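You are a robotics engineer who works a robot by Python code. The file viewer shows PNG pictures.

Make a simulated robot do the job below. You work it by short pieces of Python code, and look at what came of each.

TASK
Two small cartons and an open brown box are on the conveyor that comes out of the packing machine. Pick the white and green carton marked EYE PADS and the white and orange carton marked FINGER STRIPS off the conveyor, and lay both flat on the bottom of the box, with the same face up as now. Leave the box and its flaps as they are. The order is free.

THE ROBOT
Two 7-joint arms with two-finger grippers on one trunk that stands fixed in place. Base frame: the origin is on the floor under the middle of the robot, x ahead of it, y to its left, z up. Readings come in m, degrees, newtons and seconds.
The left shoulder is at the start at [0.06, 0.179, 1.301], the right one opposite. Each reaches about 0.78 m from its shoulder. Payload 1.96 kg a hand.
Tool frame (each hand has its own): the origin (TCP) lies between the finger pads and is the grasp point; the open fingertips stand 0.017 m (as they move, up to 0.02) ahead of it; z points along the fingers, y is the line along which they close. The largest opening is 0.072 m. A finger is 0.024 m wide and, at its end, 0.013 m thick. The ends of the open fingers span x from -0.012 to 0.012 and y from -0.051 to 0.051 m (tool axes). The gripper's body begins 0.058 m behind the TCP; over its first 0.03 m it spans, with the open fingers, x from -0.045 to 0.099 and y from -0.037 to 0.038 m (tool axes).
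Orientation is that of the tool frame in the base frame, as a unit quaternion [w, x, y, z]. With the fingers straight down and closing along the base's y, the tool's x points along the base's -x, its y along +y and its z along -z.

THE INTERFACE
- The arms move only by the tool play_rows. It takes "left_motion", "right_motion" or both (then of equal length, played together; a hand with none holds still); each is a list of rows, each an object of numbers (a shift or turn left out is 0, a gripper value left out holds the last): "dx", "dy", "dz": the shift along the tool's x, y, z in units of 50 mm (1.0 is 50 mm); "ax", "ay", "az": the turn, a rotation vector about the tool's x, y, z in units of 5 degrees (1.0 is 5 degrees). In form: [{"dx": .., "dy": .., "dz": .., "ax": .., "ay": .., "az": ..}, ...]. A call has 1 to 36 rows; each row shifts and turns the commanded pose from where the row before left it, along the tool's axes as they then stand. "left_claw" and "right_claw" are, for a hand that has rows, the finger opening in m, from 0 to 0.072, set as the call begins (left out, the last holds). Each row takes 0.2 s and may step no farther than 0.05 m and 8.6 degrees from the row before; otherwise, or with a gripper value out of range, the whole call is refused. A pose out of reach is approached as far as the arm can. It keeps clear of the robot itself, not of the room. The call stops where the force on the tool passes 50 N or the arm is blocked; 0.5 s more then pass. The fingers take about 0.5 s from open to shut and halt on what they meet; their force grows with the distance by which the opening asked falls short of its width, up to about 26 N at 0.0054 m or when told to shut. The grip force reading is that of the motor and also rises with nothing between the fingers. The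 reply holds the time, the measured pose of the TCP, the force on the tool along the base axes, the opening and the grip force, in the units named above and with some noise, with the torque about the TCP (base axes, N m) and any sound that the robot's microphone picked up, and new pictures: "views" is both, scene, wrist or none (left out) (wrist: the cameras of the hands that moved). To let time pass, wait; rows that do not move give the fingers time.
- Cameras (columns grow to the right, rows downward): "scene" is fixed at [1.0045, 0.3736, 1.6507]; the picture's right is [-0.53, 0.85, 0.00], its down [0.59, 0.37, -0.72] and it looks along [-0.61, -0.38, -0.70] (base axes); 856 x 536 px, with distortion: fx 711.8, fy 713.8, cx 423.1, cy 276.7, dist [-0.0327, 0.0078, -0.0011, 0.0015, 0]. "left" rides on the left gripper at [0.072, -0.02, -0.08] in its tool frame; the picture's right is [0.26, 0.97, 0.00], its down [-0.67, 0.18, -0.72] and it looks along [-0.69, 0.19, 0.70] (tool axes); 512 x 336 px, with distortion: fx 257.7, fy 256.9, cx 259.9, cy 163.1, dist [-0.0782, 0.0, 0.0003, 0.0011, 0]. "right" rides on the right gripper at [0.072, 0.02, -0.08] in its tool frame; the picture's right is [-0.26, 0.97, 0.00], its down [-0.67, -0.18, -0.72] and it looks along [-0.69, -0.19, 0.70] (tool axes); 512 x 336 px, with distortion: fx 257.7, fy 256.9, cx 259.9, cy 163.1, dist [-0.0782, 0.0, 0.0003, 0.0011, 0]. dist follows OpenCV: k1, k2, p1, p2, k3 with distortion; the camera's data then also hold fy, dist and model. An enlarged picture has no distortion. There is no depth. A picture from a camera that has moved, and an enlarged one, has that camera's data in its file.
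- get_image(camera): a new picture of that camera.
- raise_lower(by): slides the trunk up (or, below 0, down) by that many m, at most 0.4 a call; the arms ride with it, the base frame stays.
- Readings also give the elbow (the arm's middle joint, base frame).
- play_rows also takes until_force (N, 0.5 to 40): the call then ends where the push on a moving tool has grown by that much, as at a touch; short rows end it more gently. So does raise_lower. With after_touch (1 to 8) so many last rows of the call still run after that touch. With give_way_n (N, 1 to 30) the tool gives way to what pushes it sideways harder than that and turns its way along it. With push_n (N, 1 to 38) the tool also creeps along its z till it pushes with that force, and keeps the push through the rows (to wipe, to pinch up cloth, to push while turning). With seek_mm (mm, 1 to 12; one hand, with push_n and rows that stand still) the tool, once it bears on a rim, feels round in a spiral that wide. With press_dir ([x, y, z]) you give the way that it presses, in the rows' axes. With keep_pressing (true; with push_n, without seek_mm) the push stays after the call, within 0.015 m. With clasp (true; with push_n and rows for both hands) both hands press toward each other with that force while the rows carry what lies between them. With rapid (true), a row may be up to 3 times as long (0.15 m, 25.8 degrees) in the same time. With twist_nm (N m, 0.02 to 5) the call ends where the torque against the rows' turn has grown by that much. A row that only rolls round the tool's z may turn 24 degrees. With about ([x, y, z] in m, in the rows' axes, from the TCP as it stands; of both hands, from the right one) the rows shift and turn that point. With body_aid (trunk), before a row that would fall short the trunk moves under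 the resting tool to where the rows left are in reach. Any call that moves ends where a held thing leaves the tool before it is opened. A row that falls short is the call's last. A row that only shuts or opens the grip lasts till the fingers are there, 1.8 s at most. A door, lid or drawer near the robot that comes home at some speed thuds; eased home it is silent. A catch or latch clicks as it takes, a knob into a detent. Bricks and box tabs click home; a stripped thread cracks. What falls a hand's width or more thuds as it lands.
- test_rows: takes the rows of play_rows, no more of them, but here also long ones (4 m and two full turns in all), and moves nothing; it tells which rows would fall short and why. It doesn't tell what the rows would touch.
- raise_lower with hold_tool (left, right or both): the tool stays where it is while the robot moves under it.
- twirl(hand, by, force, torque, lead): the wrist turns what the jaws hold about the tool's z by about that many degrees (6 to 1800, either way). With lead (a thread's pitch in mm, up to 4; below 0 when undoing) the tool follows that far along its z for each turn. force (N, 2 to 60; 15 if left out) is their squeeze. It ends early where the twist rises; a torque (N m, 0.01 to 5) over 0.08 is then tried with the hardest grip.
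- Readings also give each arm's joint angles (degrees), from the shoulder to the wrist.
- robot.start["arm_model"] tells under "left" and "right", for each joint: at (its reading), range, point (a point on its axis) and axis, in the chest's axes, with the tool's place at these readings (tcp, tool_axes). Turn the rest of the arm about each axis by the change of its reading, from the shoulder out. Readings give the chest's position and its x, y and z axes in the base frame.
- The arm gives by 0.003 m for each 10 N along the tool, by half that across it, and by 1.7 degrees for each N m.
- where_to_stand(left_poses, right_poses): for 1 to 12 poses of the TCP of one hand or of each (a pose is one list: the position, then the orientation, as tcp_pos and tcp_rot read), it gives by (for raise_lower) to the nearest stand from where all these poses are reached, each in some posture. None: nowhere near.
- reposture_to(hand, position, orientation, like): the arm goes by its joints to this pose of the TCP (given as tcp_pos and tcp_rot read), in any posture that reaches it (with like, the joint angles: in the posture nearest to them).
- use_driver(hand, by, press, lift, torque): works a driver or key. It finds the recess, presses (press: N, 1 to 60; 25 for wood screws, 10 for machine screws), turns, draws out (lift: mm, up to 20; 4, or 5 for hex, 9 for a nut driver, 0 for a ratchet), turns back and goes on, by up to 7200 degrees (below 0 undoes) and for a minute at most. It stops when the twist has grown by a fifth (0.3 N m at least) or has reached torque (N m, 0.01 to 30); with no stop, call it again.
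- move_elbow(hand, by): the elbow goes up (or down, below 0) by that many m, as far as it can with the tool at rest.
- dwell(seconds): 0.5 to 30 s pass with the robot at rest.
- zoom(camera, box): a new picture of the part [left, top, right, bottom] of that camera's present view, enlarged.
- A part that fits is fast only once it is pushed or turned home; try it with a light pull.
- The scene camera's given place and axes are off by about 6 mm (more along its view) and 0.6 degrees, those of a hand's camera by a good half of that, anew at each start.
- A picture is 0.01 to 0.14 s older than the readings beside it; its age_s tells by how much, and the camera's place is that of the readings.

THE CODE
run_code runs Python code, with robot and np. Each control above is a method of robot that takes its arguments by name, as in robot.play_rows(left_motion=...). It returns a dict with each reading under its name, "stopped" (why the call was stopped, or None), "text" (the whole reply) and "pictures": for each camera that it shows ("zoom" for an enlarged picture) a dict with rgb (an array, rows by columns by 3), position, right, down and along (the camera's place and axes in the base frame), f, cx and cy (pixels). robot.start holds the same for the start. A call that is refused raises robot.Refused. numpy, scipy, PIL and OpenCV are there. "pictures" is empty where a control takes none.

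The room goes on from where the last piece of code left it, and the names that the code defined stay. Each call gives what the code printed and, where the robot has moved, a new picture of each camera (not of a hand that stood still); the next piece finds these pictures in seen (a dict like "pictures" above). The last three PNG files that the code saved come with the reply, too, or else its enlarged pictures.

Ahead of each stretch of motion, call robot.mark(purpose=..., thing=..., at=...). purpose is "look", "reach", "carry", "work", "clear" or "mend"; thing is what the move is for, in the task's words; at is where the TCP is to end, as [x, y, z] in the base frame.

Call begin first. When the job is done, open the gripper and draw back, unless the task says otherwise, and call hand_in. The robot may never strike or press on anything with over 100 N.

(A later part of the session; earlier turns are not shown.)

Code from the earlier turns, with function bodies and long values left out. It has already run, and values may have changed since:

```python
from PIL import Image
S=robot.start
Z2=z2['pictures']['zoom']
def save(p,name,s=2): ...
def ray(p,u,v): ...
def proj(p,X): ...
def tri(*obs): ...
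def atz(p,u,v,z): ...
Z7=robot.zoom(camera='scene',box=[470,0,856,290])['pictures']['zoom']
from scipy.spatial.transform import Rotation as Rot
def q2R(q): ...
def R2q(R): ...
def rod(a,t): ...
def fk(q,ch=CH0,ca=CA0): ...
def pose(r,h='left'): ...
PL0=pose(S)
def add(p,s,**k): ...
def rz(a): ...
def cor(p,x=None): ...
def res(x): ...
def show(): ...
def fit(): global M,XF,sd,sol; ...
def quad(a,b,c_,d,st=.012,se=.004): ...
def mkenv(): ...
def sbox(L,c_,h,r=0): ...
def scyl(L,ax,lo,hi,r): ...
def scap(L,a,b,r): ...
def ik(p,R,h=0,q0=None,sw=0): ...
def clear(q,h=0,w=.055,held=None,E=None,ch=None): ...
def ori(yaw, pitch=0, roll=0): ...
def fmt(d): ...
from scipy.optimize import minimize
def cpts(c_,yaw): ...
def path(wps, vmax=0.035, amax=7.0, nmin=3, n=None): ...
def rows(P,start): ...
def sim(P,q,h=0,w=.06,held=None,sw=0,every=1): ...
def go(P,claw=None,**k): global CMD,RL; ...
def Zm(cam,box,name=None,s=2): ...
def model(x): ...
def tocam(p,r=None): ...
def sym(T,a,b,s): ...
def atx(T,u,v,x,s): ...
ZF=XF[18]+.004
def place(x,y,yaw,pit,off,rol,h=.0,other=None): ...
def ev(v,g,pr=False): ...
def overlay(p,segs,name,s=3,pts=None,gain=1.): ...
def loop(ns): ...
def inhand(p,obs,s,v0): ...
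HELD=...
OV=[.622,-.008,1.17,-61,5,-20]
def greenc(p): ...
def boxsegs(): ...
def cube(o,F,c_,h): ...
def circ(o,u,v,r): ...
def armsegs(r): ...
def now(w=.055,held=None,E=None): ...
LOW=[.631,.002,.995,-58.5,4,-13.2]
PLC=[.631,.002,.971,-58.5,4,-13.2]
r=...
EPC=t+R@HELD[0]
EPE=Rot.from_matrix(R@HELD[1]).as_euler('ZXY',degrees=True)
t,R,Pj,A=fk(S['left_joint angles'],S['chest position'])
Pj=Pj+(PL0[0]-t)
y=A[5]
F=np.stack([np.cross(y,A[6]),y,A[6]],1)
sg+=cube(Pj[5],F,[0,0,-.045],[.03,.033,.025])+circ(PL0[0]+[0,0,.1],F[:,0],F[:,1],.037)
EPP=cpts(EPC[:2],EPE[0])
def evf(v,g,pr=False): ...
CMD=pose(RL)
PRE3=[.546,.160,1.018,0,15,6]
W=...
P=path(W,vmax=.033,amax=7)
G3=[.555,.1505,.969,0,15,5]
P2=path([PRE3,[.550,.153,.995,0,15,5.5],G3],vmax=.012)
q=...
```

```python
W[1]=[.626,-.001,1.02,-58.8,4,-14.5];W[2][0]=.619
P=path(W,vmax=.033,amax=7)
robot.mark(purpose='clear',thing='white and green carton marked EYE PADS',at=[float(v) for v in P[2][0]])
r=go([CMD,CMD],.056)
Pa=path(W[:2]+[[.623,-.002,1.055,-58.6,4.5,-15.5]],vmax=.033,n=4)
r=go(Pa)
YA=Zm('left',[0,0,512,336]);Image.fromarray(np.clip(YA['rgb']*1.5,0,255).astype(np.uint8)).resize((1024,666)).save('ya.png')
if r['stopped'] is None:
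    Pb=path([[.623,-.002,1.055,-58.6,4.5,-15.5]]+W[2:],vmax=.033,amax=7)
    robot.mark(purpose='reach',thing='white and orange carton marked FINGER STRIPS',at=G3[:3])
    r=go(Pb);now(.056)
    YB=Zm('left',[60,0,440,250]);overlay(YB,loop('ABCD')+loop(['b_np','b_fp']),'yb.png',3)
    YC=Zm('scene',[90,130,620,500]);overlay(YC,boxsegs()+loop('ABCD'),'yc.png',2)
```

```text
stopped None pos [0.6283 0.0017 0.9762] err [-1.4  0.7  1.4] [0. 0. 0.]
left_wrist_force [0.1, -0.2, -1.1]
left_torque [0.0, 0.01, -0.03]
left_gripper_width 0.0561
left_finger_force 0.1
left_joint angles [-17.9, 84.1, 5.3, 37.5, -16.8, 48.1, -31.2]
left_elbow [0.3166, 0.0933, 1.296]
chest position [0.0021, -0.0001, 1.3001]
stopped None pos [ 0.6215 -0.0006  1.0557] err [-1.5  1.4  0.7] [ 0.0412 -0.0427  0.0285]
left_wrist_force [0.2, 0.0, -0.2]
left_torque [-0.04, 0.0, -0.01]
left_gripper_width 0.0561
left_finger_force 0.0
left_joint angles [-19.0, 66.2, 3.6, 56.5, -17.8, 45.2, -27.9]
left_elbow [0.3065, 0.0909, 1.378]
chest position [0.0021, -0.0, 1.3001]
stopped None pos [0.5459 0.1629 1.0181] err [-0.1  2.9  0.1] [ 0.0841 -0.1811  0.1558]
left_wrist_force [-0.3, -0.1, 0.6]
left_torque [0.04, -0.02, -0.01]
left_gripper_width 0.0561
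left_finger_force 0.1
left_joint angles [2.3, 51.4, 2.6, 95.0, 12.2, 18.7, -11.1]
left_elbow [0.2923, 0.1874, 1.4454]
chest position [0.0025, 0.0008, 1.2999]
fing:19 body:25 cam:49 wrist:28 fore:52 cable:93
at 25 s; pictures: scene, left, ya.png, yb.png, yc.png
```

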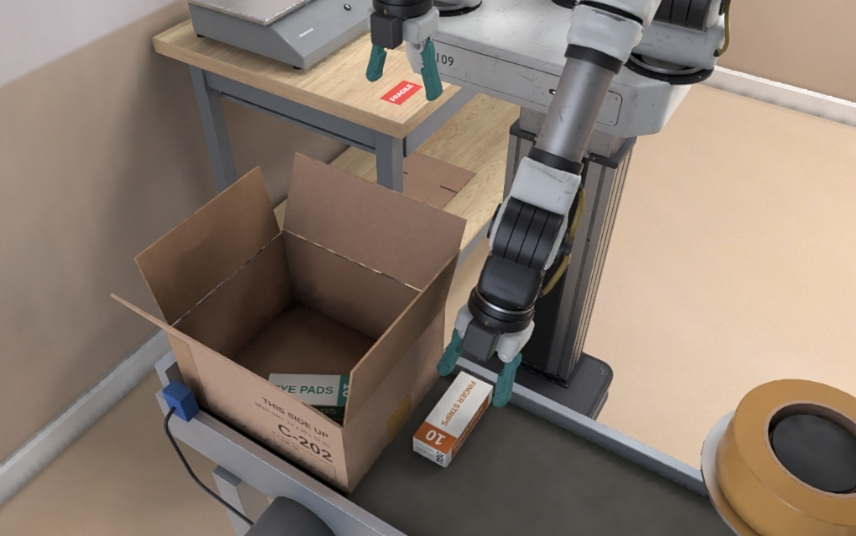

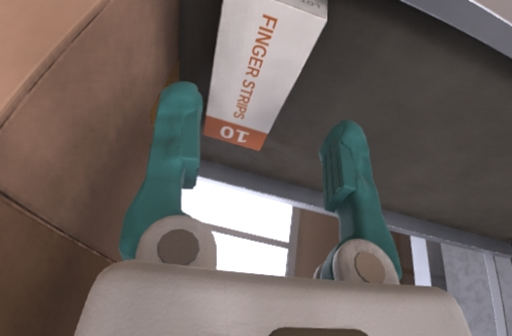

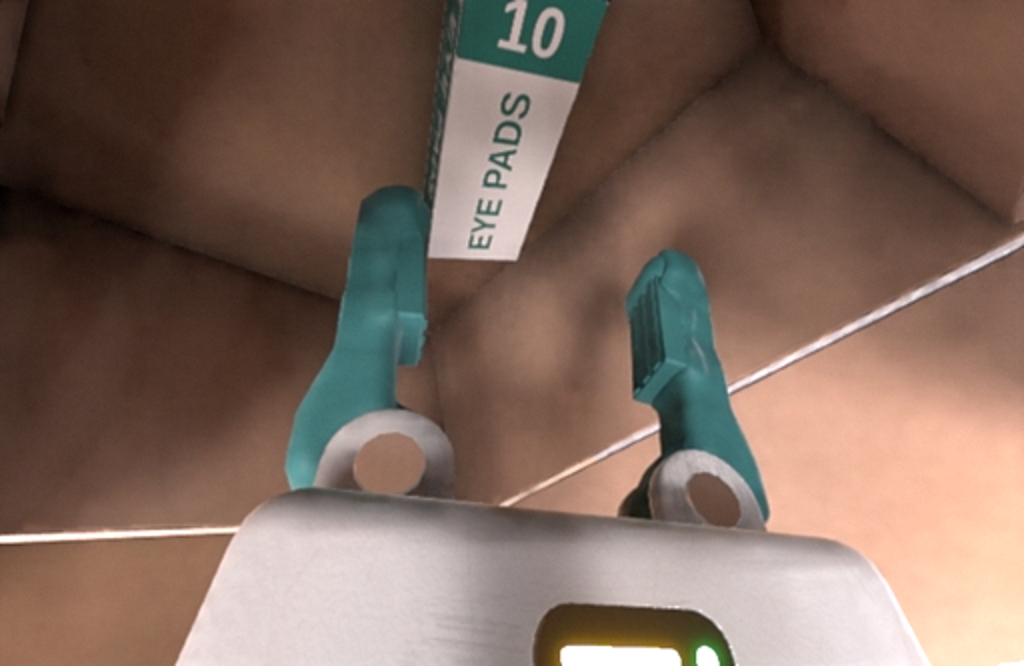

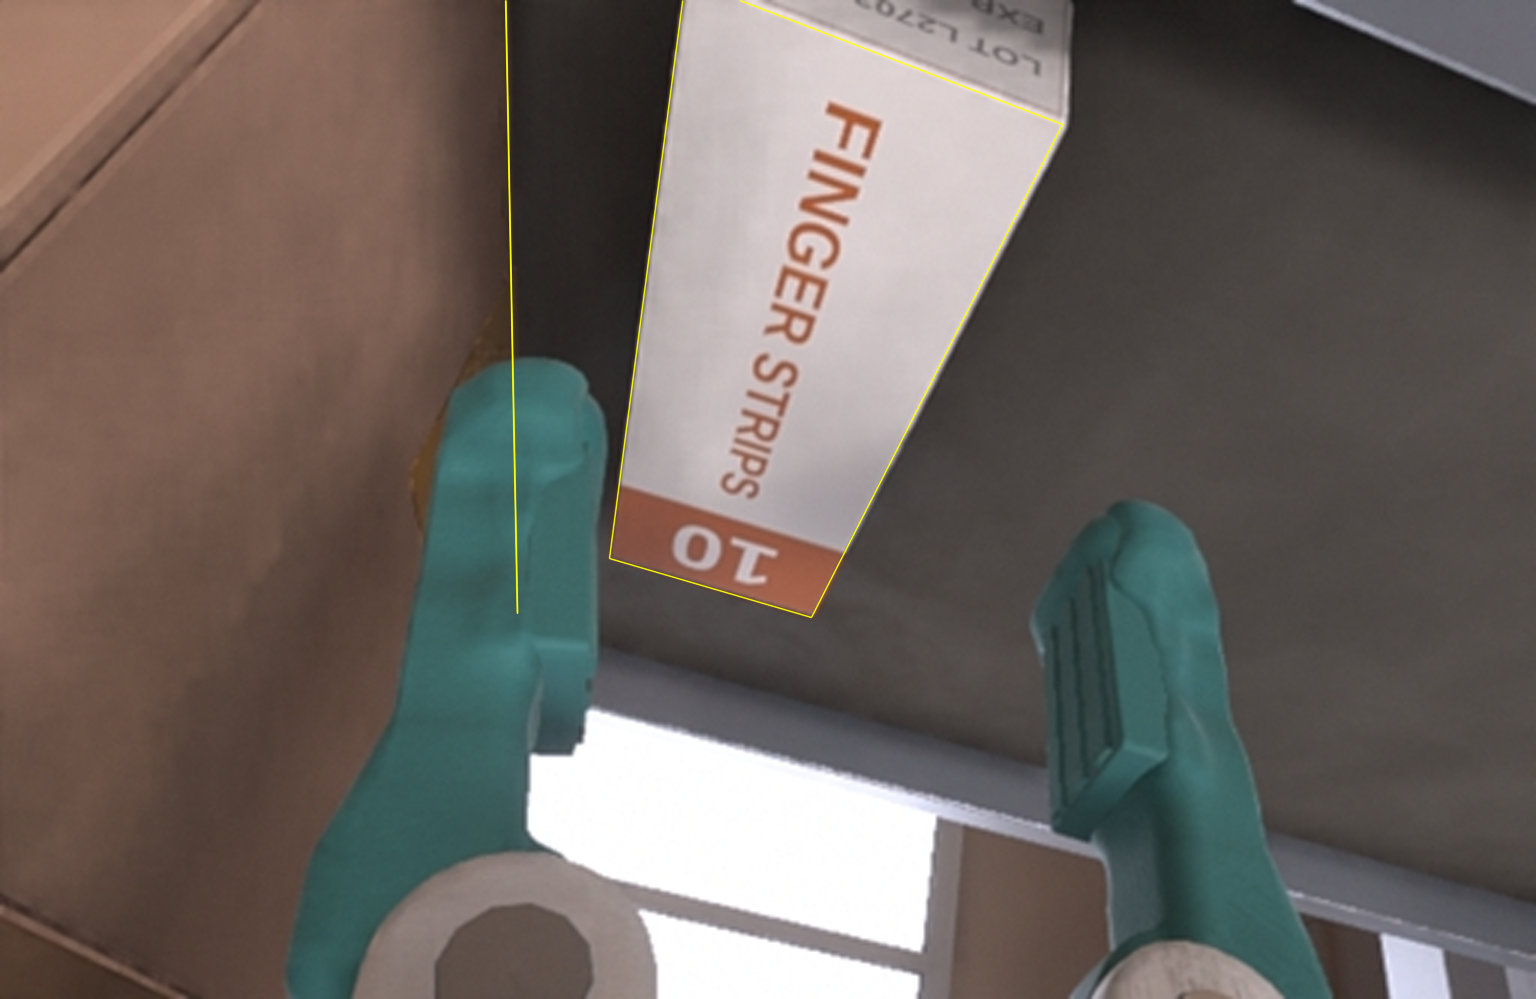

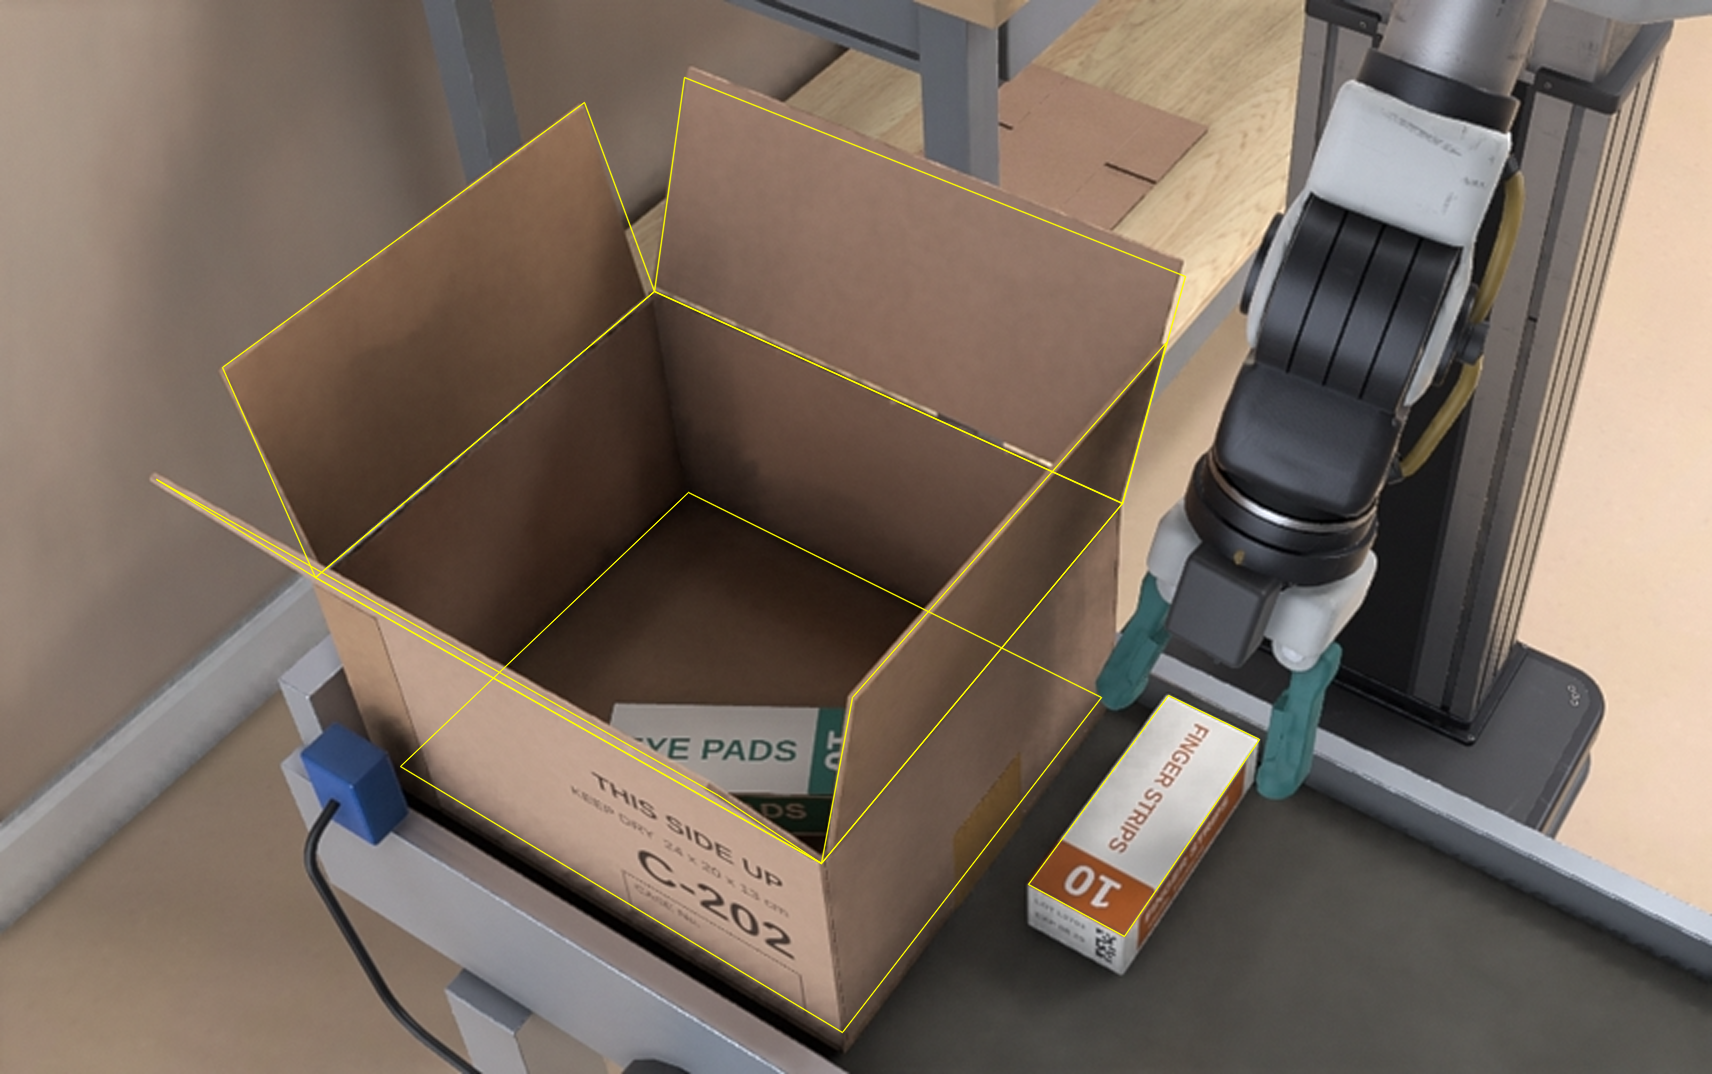

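```python
CMD=pose(RL)
G3=[.555,.1505,.9685,0,15,4.5]
P2=path([[*CMD[0],0,15,6],[.550,.153,.996,0,15,5.2],G3],vmax=.012)
r=go(P2,until_force=4);now(.056)
if r['stopped'] is None:
    r=go([CMD,CMD],.037)
YD=Zm('left',[100,0,450,300],'yd.png',3)
YE=Zm('scene',[330,200,620,480],'ye.png',1)
```

```text
stopped None pos [0.5545 0.1483 0.9689] err [-0.5 -2.2  0.4] [-0.361   0.0552  0.0513]
left_wrist_force [-0.5, -0.5, 0.1]
left_torque [-0.01, 0.0, -0.01]
left_gripper_width 0.0561
left_finger_force 0.1
left_joint angles [-1.2, 60.9, 1.0, 88.1, 12.0, 16.1, -8.8]
left_elbow [0.3131, 0.1737, 1.404]
chest position [0.0026, 0.0008, 1.2999]
fing:5 body:14 cam:37 wrist:8 fore:14 cable:84
stopped None pos [0.5544 0.1484 0.9688] err [-0.6 -2.1  0.3] [-0.361   0.0552  0.0513]
left_wrist_force [0.1, -0.1, -0.1]
left_torque [0.01, -0.02, 0.03]
left_gripper_width 0.0436
left_finger_force 24.5
left_joint angles [-1.1, 61.0, 1.0, 88.0, 12.0, 16.2, -8.9]
left_elbow [0.3132, 0.1706, 1.4008]
chest position [0.0026, 0.0008, 1.2999]
at 29 s; pictures: scene, left, yd.png, ye.png
```

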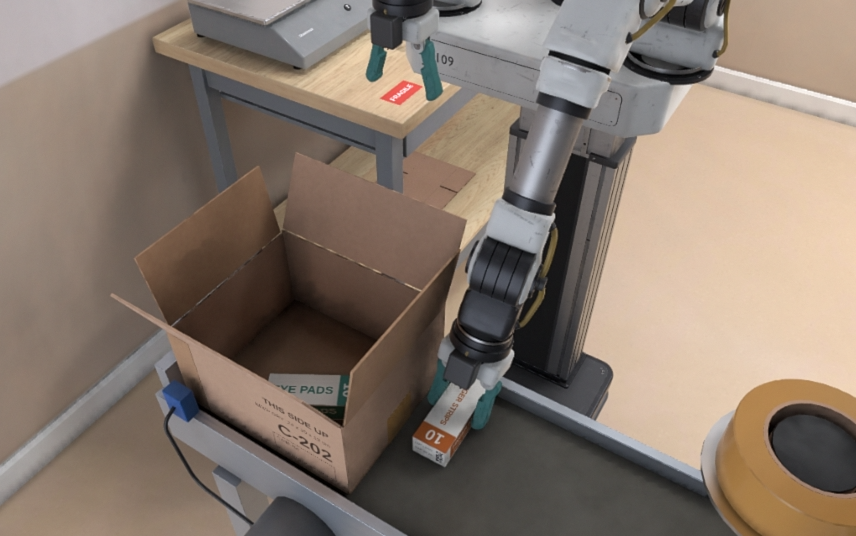

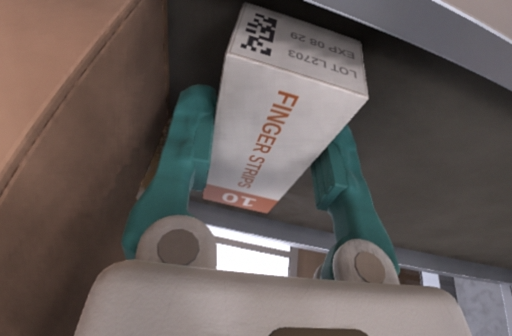

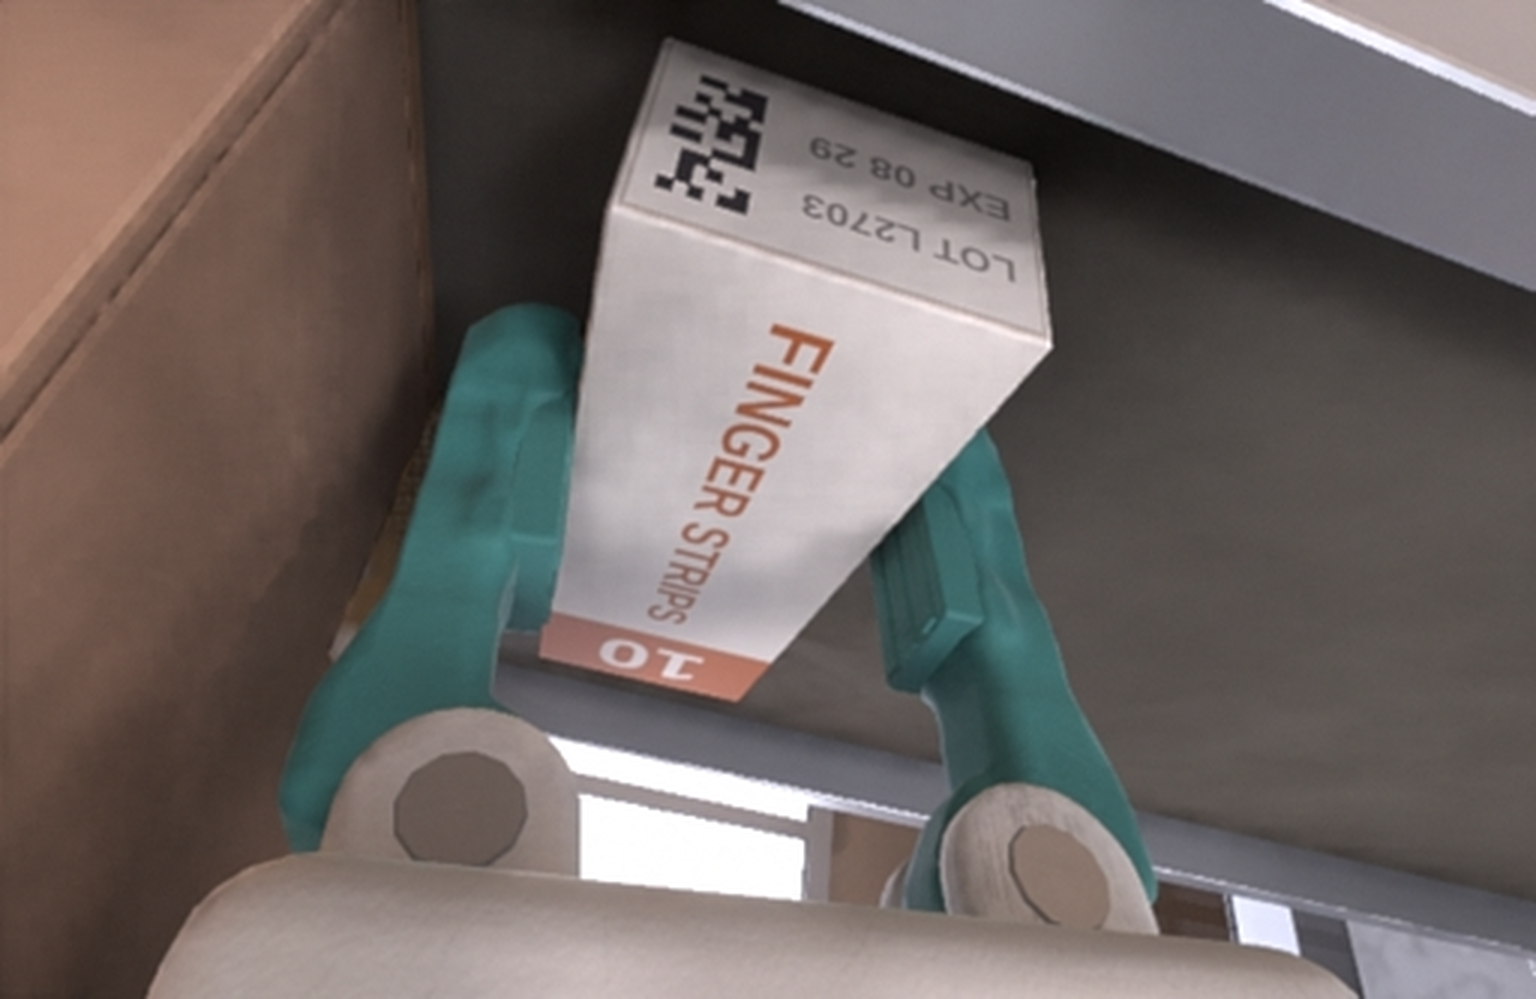

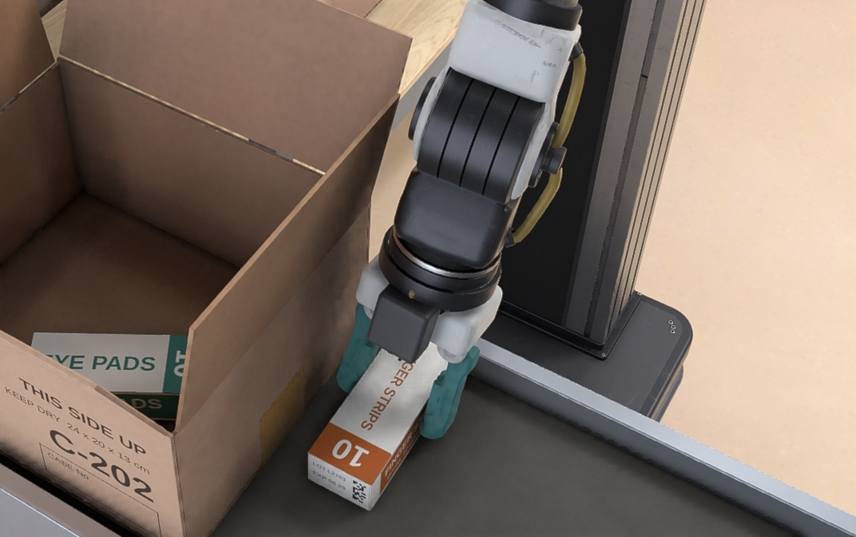

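```python
t,R=pose(RL);h0=(R.T@(np.array([.57,.149,.956])-t),R.T)
HELD2=inhand(YD,[((-1,-1,1),(612,205)),((-1,1,1),(1054,347)),((-1,1,-1),(1034,164)),((-1,-1,-1),(667,37)),((1,-1,1),(540,656)),((1,1,1),(738,702))],3,h0)
print('world',t+R@HELD2[0],Rot.from_matrix(R@HELD2[1]).as_euler('ZXY',degrees=True))
zt=ZF+.0284
print('EP corners seen',atz(cor(YA),427/2,257/2,zt),atz(cor(YA),517/2,261/2,zt),atz(cor(YA),455/2,57/2,zt),atz(cor(YC),614/2,703/2,zt),atz(cor(YC),817/2,708/2,zt))
print('EP model',[ (EPC+rz(np.radians(EPE[0]))@[a,b,0])[:2] for a,b in((.055,-.0217),(.055,.0217),(-.055,-.0217))])
CMD=pose(RL)
OV2=[.588,-.034,1.16,-84,15,-12]
W=[[*CMD[0],0,15,4.8],[.553,.158,1.01,0,15,5.5],[.553,.19,1.09,-6,15,4],[.558,.20,1.17,-22,15,-1],[.565,.165,1.228,-40,15,-6],[.577,.08,1.238,-60,15,-12],[.587,-.01,1.218,-77,15,-15],OV2]
P=path(W,vmax=.03,amax=7)
q=sim(P,RL['left_joint angles'],w=.044,held=HELD2,sw=.005)
LOW2=[.573,-.044,.995,-87,15,2];PLC2=[.5722,-.044,.9725,-87,15,3.5]
P2=path([OV2,[.581,-.041,1.07,-86,15,-4],LOW2,PLC2],vmax=.025)
q=sim(P2,q,w=.054,held=HELD2,sw=.005);print(fmt(clear(q,0,.054,HELD2,E=EPP)))
print(robot.test_rows(left_motion=rows(P+P2,CMD))['text'])
```

```text
centre [-0.0119  0.0028  0.0154] tcp in carton [-0.0154 -0.0017  0.012 ] hand yaw,pitch,roll vs carton -0.46896369887257017 14.693416361749163 4.680491677257845 res 1.009194872377897
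world [0.5699 0.1502 0.9568] [ 0.5453 -0.1825 -0.2487]
EP corners seen [ 0.6438 -0.0633  0.9741] [ 0.6825 -0.0413  0.9741] [0.6001 0.0104 0.9741] [ 0.6456 -0.0643  0.9741] [0.6026 0.0092 0.9741]
EP model [array([ 0.6436, -0.065 ]), array([ 0.6811, -0.0432]), array([0.5884, 0.0302])]
0 [0.554 0.15  0.978] [-0. 59.  2. 89. 11. 17. -8.]  fing:12 body:16 cam:39 wrist:10 fore:18 cable:85 carton:22
1 [0.553 0.155 0.997] [  1.  56.   2.  91.  12.  18. -10.]  fing:17 body:20 cam:41 wrist:13 fore:30 cable:87 carton:22
2 [0.553 0.163 1.025] [  2.  52.   2.  93.  11.  21. -10.]  fing:25 body:24 cam:44 wrist:25 fore:51 cable:91 carton:31
3 [0.553 0.176 1.052] [  3.  48.   2.  94.  11.  24. -13.]  fing:37 body:32 cam:50 wrist:36 fore:75 cable:101 carton:54
4 [0.553 0.187 1.079] [  5.  44.   2.  95.  10.  27. -17.]  fing:43 body:39 cam:60 wrist:56 fore:100 cable:116 carton:59
5 [0.553 0.193 1.107] [  6.  40.   2.  95.   9.  31. -20.]  fing:43 body:41 cam:71 wrist:78 fore:125 cable:132 carton:56
6 [0.555 0.197 1.136] [  6.  37.   3.  94.   8.  36. -24.]  fing:45 body:49 cam:90 wrist:103 fore:150 cable:150 carton:49
7 [0.557 0.2   1.164] [  7.  34.   3.  93.   7.  40. -30.]  fing:45 body:65 cam:108 wrist:127 fore:174 cable:169 carton:40
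8 [0.56  0.196 1.19 ] [  6.  32.   3.  91.   6.  43. -35.]  fing:42 body:82 cam:124 wrist:148 fore:195 cable:185 carton:32
9 [0.562 0.182 1.214] [  5.  29.   3.  90.   5.  46. -40.]  fing:42 body:96 cam:135 wrist:166 fore:213 cable:196 carton:24
10 [0.565 0.165 1.228] [  3.  29.   3.  89.   5.  48. -44.]  fing:44 body:102 cam:138 wrist:174 fore:222 cable:199 carton:32
11 [0.569 0.142 1.233] [  0.  29.   3.  88.   4.  47. -48.]  fing:41 body:101 cam:132 wrist:175 fore:223 cable:195 carton:36
12 [0.573 0.114 1.236] [ -3.  29.   3.  87.   4.  47. -51.]  fing:45 body:101 cam:123 wrist:175 fore:223 cable:189 carton:39
13 [0.576 0.085 1.238] [ -6.  30.   3.  85.   3.  46. -53.]  fing:56 body:104 cam:115 wrist:174 fore:220 cable:185 carton:40
14 [0.58  0.056 1.237] [ -9.  32.   3.  83.   4.  46. -56.]  fing:68 body:110 cam:107 wrist:171 fore:217 cable:182 carton:47
15 [0.583 0.028 1.232] [-12.  34.   3.  80.   4.  46. -59.]  fing:86 body:115 cam:101 wrist:170 fore:213 cable:179 carton:61
16 [ 0.586 -0.     1.223] [-15.  37.   3.  78.   4.  45. -62.]  fing:88 body:110 cam:95 wrist:168 fore:208 cable:176 carton:78
17 [ 0.588 -0.021  1.204] [-17.  40.   3.  75.   6.  45. -67.]  fing:82 body:96 cam:83 wrist:156 fore:194 cable:164 carton:62
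18 [ 0.588 -0.029  1.183] [-17.  44.   3.  74.   8.  44. -70.]  fing:73 body:83 cam:68 wrist:139 fore:177 cable:148 carton:50
19 [ 0.588 -0.033  1.168] [-17.  46.   3.  72.   9.  44. -71.]  fing:67 body:76 cam:58 wrist:127 fore:164 cable:137 carton:44
20 [ 0.588 -0.034  1.16 ] [-17.  47.   3.  72.   9.  44. -72.]  fing:64 body:73 cam:53 wrist:121 fore:158 cable:131 carton:41
0 [ 0.587 -0.035  1.152] [-17.  48.   3.  71.  10.  45. -73.]  fing:56 body:69 cam:48 wrist:115 fore:151 cable:125 carton:39
1 [ 0.586 -0.036  1.135] [-17.  51.   3.  70.  11.  45. -74.]  fing:48 body:64 cam:40 wrist:104 fore:138 cable:114 carton:35
2 [ 0.584 -0.038  1.111] [-17.  55.   3.  68.  12.  46. -75.]  fing:36 body:54 cam:34 wrist:88 fore:119 cable:99 carton:29
3 [ 0.582 -0.04   1.086] [-17.  59.   3.  65.  13.  46. -76.]  fing:27 body:44 cam:31 wrist:75 fore:102 cable:88 carton:25
4 [ 0.58  -0.041  1.061] [-17.  63.   3.  62.  14.  47. -77.]  fing:23 body:34 cam:28 wrist:66 fore:85 cable:80 carton:24
5 [ 0.577 -0.043  1.036] [-17.  67.   3.  58.  15.  49. -78.]  fing:19 body:24 cam:23 wrist:58 fore:68 cable:71 carton:22
6 [ 0.574 -0.044  1.012] [-17.  72.   3.  54.  15.  50. -78.]  fing:18 body:21 cam:14 wrist:51 fore:51 cable:63 carton:21
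7 [ 0.573 -0.044  0.992] [-17.  77.   3.  50.  15.  51. -78.]  fing:16 body:21 cam:13 wrist:45 fore:37 cable:56 carton:21
8 [ 0.572 -0.044  0.979] [-17.  80.   3.  46.  15.  53. -78.]  fing:15 body:21 cam:13 wrist:41 fore:28 cable:51 carton:21
9 [ 0.572 -0.044  0.972] [-17.  81.   4.  44.  15.  53. -78.]  fing:15 body:21 cam:14 wrist:39 fore:23 cable:48 carton:21
fing:7 body:35 cam:57 wrist:106 fore:153 cable:108 carton:11
every row is in reach
at 29 s; pictures: scene
```

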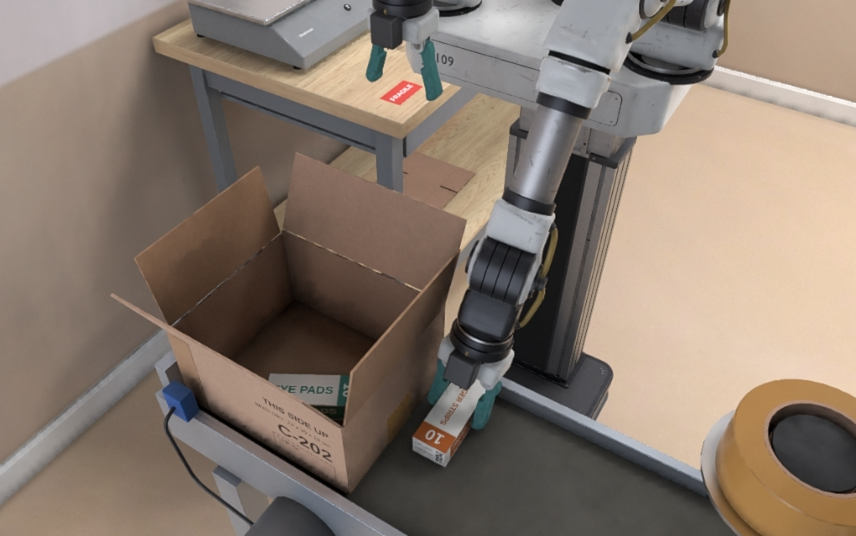

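```python
W[1]=[.553,.162,1.01,0,15,6]
P=path(W,vmax=.03,amax=7)
PLC2=[.571,-.046,.9725,-87,14.7,4.2];LOW2=[.571,-.046,.992,-87,14.7,2.5]
robot.mark(purpose='carry',thing='white and orange carton marked FINGER STRIPS',at=PLC2[:3])
r=go(P);now(.044,HELD2)
YF=Zm('left',[100,0,450,300],'yf.png',3)
```

```text
stopped None pos [ 0.5857 -0.0369  1.1626] err [-2.3 -2.9  2.6] [ 0.1704 -0.0306 -0.2825]
left_wrist_force [0.2, -0.3, -0.7]
left_torque [0.02, -0.01, -0.03]
left_gripper_width 0.0436
left_finger_force 24.1
left_joint angles [-6.4, 48.3, 21.2, 72.4, -10.1, 44.3, -61.2]
left_elbow [0.278, 0.1414, 1.459]
chest position [0.0021, -0.001, 1.3005]
fing:63 body:72 cam:57 wrist:121 fore:161 cable:138 carton:39
at 34 s; pictures: scene, left, yf.png
```

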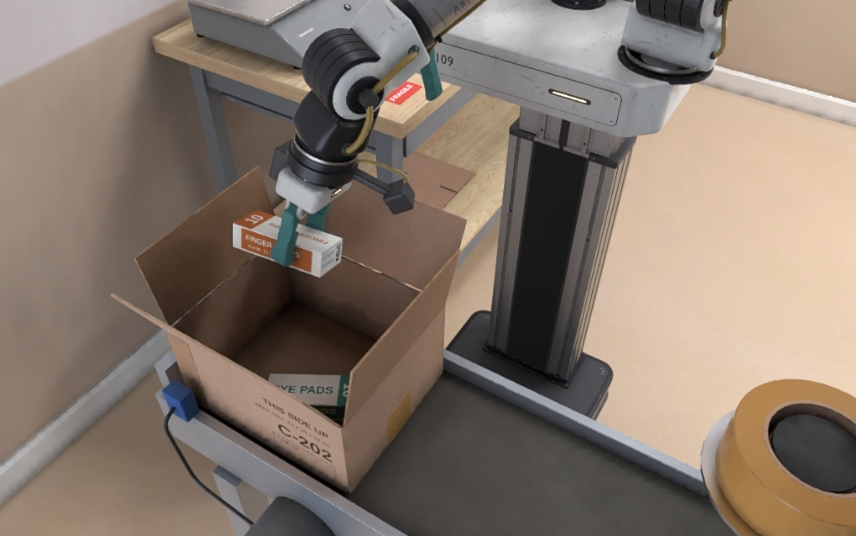

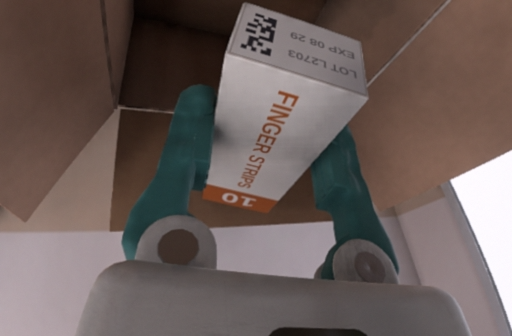

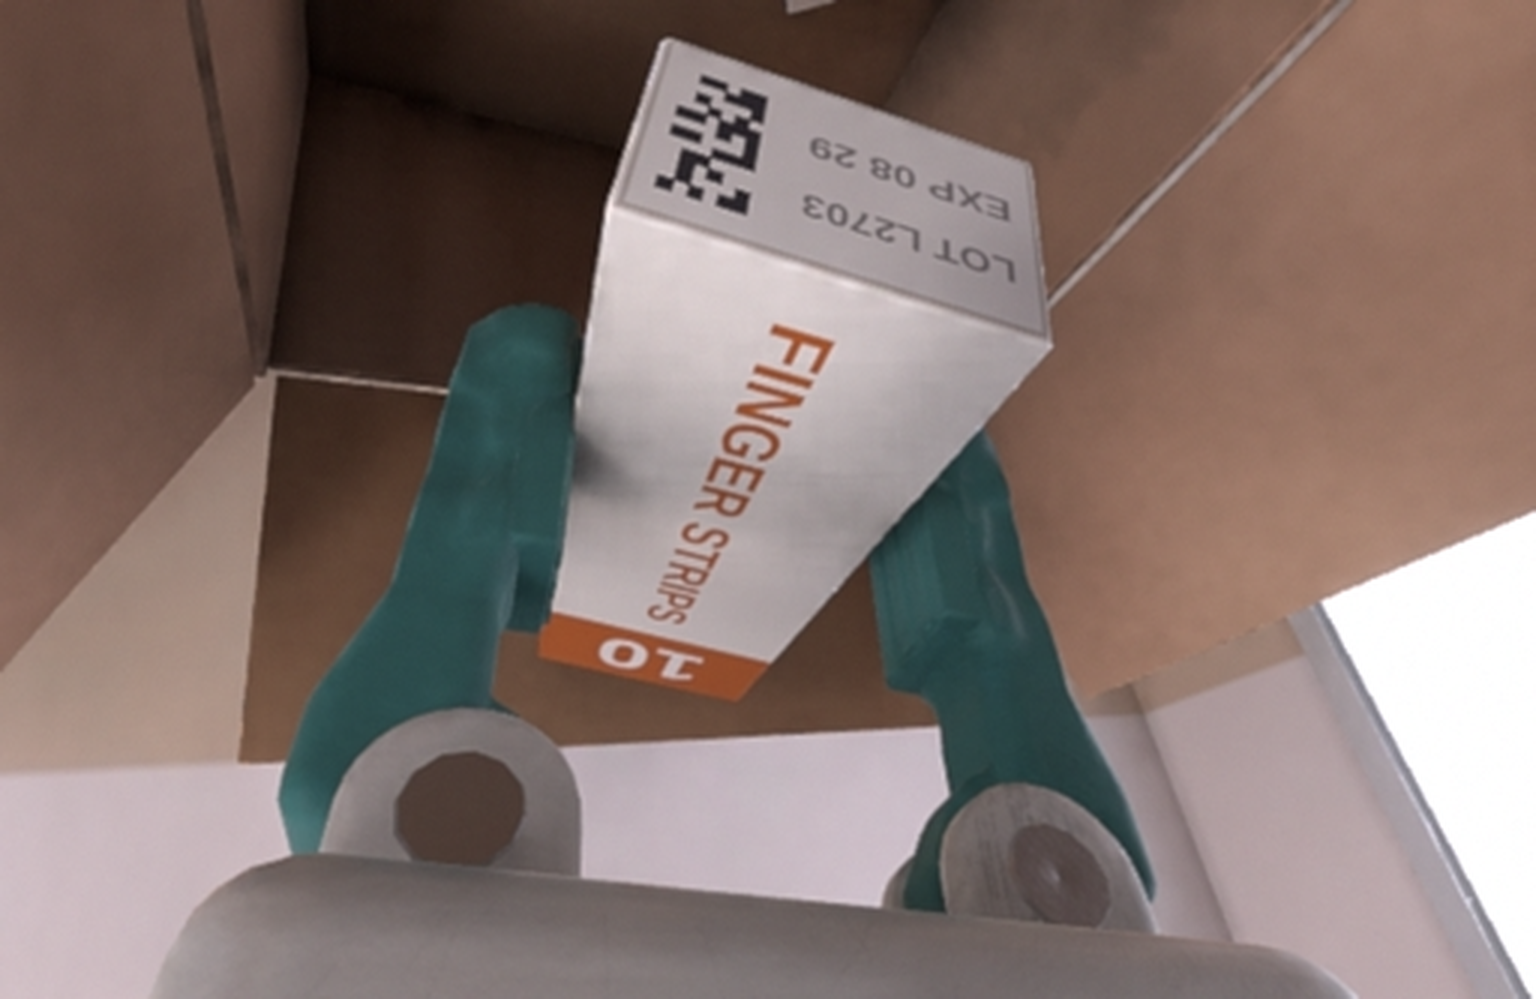

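```python
CMD=pose(RL)
P2=path([[*CMD[0],*OV2[3:]],[.58,-.043,1.07,-86,15,-4],LOW2],vmax=.025)
Pd=[(np.array([*PLC2[:2],z_]),ori(-87,14.7,ro)) for z_,ro in((.987,3),(.982,3.6),(.978,4),(.9755,4.2),(.974,4.2),(.9725,4.2),(.971,4.2),(.9695,4.2),(.968,4.2))]
mn=1
for sw in(0,.025,.045):
    q=RL['left_joint angles']
    for p_,R_ in P2+Pd[:6]:
        q,e=ik(p_,R_,0,q,sw);d=clear(q,0,.054,HELD2);mn=min(mn,min(d.values()))
    print(sw,q.round(),fmt(d))
t=robot.test_rows(left_motion=rows(P2+Pd,CMD))['text'];print(t,mn)
if t.startswith('every') and mn>.009:
    r=go(P2);now(.054,HELD2)
    t,R=pose(RL);print(t+R@HELD2[0],Rot.from_matrix(R@HELD2[1]).as_euler('ZXY',degrees=True))
```

```text
0 [-19.  82.   0.  43.  19.  55. -78.] fing:14 body:21 cam:13 wrist:40 fore:22 cable:51 carton:19
0.025 [-11.  83.  19.  43.  -5.  54. -70.] fing:14 body:21 cam:13 wrist:37 fore:24 cable:44 carton:19
0.045 [ -5.  87.  36.  43. -26.  56. -63.] fing:14 body:21 cam:13 wrist:35 fore:22 cable:37 carton:19
every row is in reach 0.011202032559554471
stopped None pos [ 0.5733 -0.0436  0.9892] err [ 2.3  2.4 -2.8] [-0.1924  0.0526  0.3528]
left_wrist_force [-0.6, 0.0, -0.3]
left_torque [0.02, -0.01, -0.02]
left_gripper_width 0.0432
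left_finger_force 24.1
left_joint angles [-8.8, 79.1, 22.2, 48.6, -8.7, 51.6, -68.2]
left_elbow [0.3266, 0.1262, 1.3203]
chest position [0.0024, -0.001, 1.3005]
fing:17 body:21 cam:13 wrist:41 fore:38 cable:49 carton:21
[ 0.5765 -0.0589  0.9773] [-86.1703   2.1156  -0.2132]
at 36 s; pictures: scene, left
```

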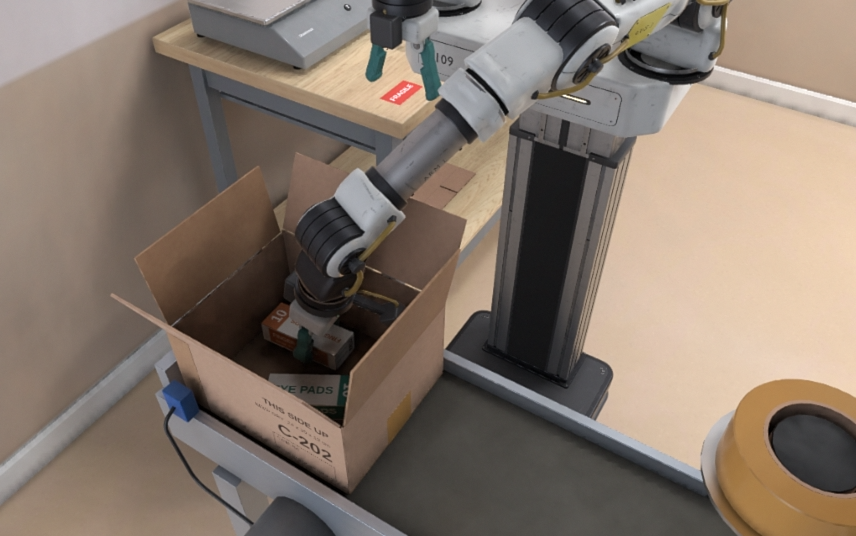

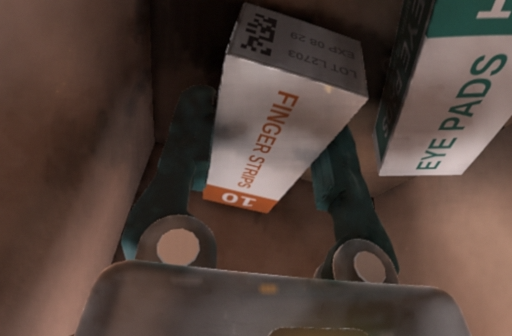

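```python
CMD=pose(RL)
Pd=[(np.array([x_,y_,z_]),ori(-87,14.7,ro)) for x_,y_,z_,ro in((.572,-.045,.985,3.2),(.571,-.046,.980,3.9),(.571,-.046,.977,4.2),(.571,-.046,.975,4.2),(.571,-.046,.9735,4.2),(.571,-.046,.972,4.2),(.571,-.046,.9705,4.2),(.571,-.046,.969,4.2))]
t=robot.test_rows(left_motion=rows(Pd,CMD))['text'];print(t)
if t.startswith('every'):
    r=go(Pd,until_force=2.5);now(.054,HELD2);now(.054,HELD2,EPP)
    t,R=pose(RL);print(t+R@HELD2[0],Rot.from_matrix(R@HELD2[1]).as_euler('ZXY',degrees=True))
```

```text
every row is in reach
stopped stopped in row 7 (left hand): the force on the tool changed by as much as was asked; the commanded pose now lies on the row's line, as far along as the tool got pos [ 0.5705 -0.0476  0.9737] err [-0.5 -1.6  4.7] [-0.0757 -0.1586 -0.1665]
left_wrist_force [-0.5, -0.5, 0.5]
left_torque [-0.05, 0.04, 0.03]
left_gripper_width 0.0432
left_finger_force 23.8
left_joint angles [-9.7, 82.8, 22.4, 44.1, -8.6, 53.8, -69.0]
left_elbow [0.3285, 0.1201, 1.3023]
chest position [0.0023, -0.0009, 1.3005]
fing:13 body:20 cam:13 wrist:37 fore:25 cable:45 carton:18
fing:11 body:36 cam:57 wrist:108 fore:153 cable:109 carton:14
[ 0.5733 -0.0629  0.9617] [-86.6961   0.6343  -0.0955]
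at 38 s; pictures: scene, left
```

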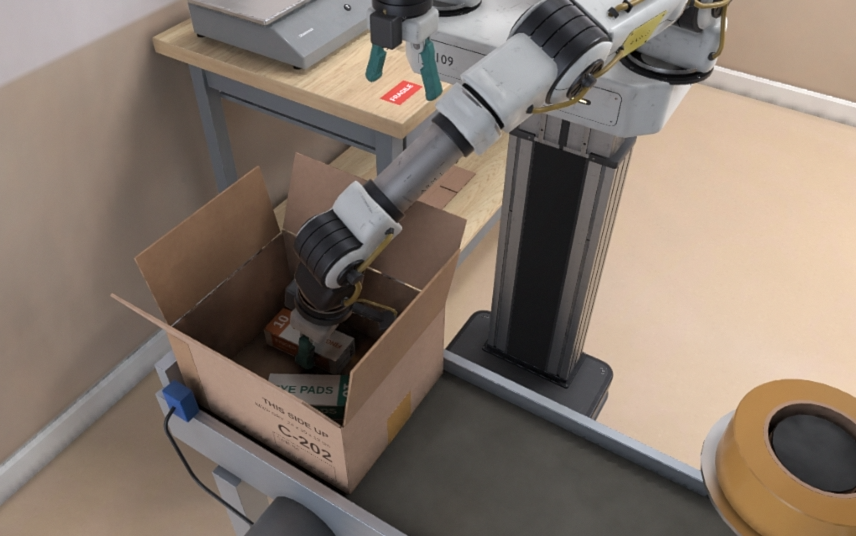

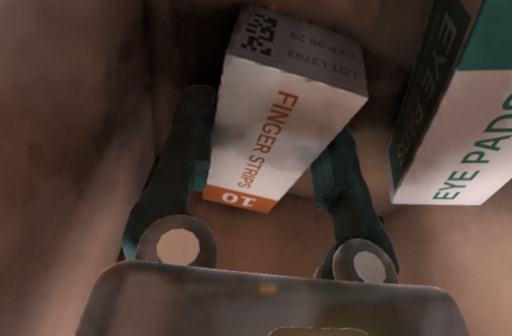

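```python
CMD=pose(RL)
MID=[.581,-.044,1.075,-86,14.7,-5];END=[.572,.0,1.255,-80,14.7,-17]
Pa=path([[*CMD[0],-87.1,14.7,4.1],[.572,-.047,1.015,-87,14.7,0.5],MID],vmax=.03)
Pb=path([MID,[.586,-.034,1.17,-84,14.7,-12.5],END],vmax=.035)
q=RL['left_joint angles'];mn=1
for PP,w in((Pa,.055),(Pb,.072)):
    for p_,R_ in PP:
        q,e=ik(p_,R_,0,q,.03);mn=min(mn,min(clear(q,0,w).values()))
t=robot.test_rows(left_motion=rows(Pa+Pb,CMD))['text'];print(t,mn)
if t.startswith('every') and mn>.009:
    robot.mark(purpose='clear',thing='white and orange carton marked FINGER STRIPS',at=END[:3])
    go([CMD,CMD],.055)
    r=go(Pa)
    YG=Zm('left',[0,0,512,336]);Image.fromarray(np.clip(YG['rgb']*1.5,0,255).astype(np.uint8)).resize((1024,666)).save('yg.png')
    if r['stopped'] is None: go(Pb,.072)
    YH=Zm('scene',[90,130,490,510],'yh.png',2)
    Image.fromarray(np.clip(np.abs(YH['rgb'].astype(int)-Z2['rgb'])*3,0,255).astype(np.uint8)).save('diff.png')
```

```text
every row is in reach 0.010513225724142488
stopped None pos [ 0.5703 -0.0476  0.9736] err [-0.2  0.  -0.1] [-0.0047  0.1605 -0.021 ]
left_wrist_force [0.2, -1.0, 1.2]
left_torque [-0.01, -0.01, -0.01]
left_gripper_width 0.0551
left_finger_force 0.1
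left_joint angles [-9.7, 82.8, 22.4, 44.1, -8.6, 53.8, -69.0]
left_elbow [0.3285, 0.1201, 1.3023]
chest position [0.0023, -0.001, 1.3005]
stopped None pos [ 0.5812 -0.0438  1.0742] err [ 0.2  0.2 -0.8] [ 0.2912  0.025  -0.1537]
left_wrist_force [-0.2, -0.7, 0.4]
left_torque [-0.02, 0.01, 0.0]
left_gripper_width 0.0551
left_finger_force 0.0
left_joint angles [-7.5, 62.1, 21.4, 63.9, -9.9, 46.1, -64.2]
left_elbow [0.3054, 0.1316, 1.3987]
chest position [0.0022, -0.001, 1.3005]
stopped None pos [ 0.5733 -0.0009  1.2569] err [ 1.3 -0.9  1.9] [0.3771 0.1518 0.2687]
left_wrist_force [0.1, -0.1, -0.3]
left_torque [0.0, -0.01, 0.01]
left_gripper_width 0.0719
left_finger_force 0.1
left_joint angles [-2.8, 32.4, 21.0, 80.6, -9.0, 47.2, -58.5]
left_elbow [0.2292, 0.1582, 1.5099]
chest position [0.0017, -0.0008, 1.3005]
at 43 s; pictures: scene, left, yg.png, yh.png, diff.png
```

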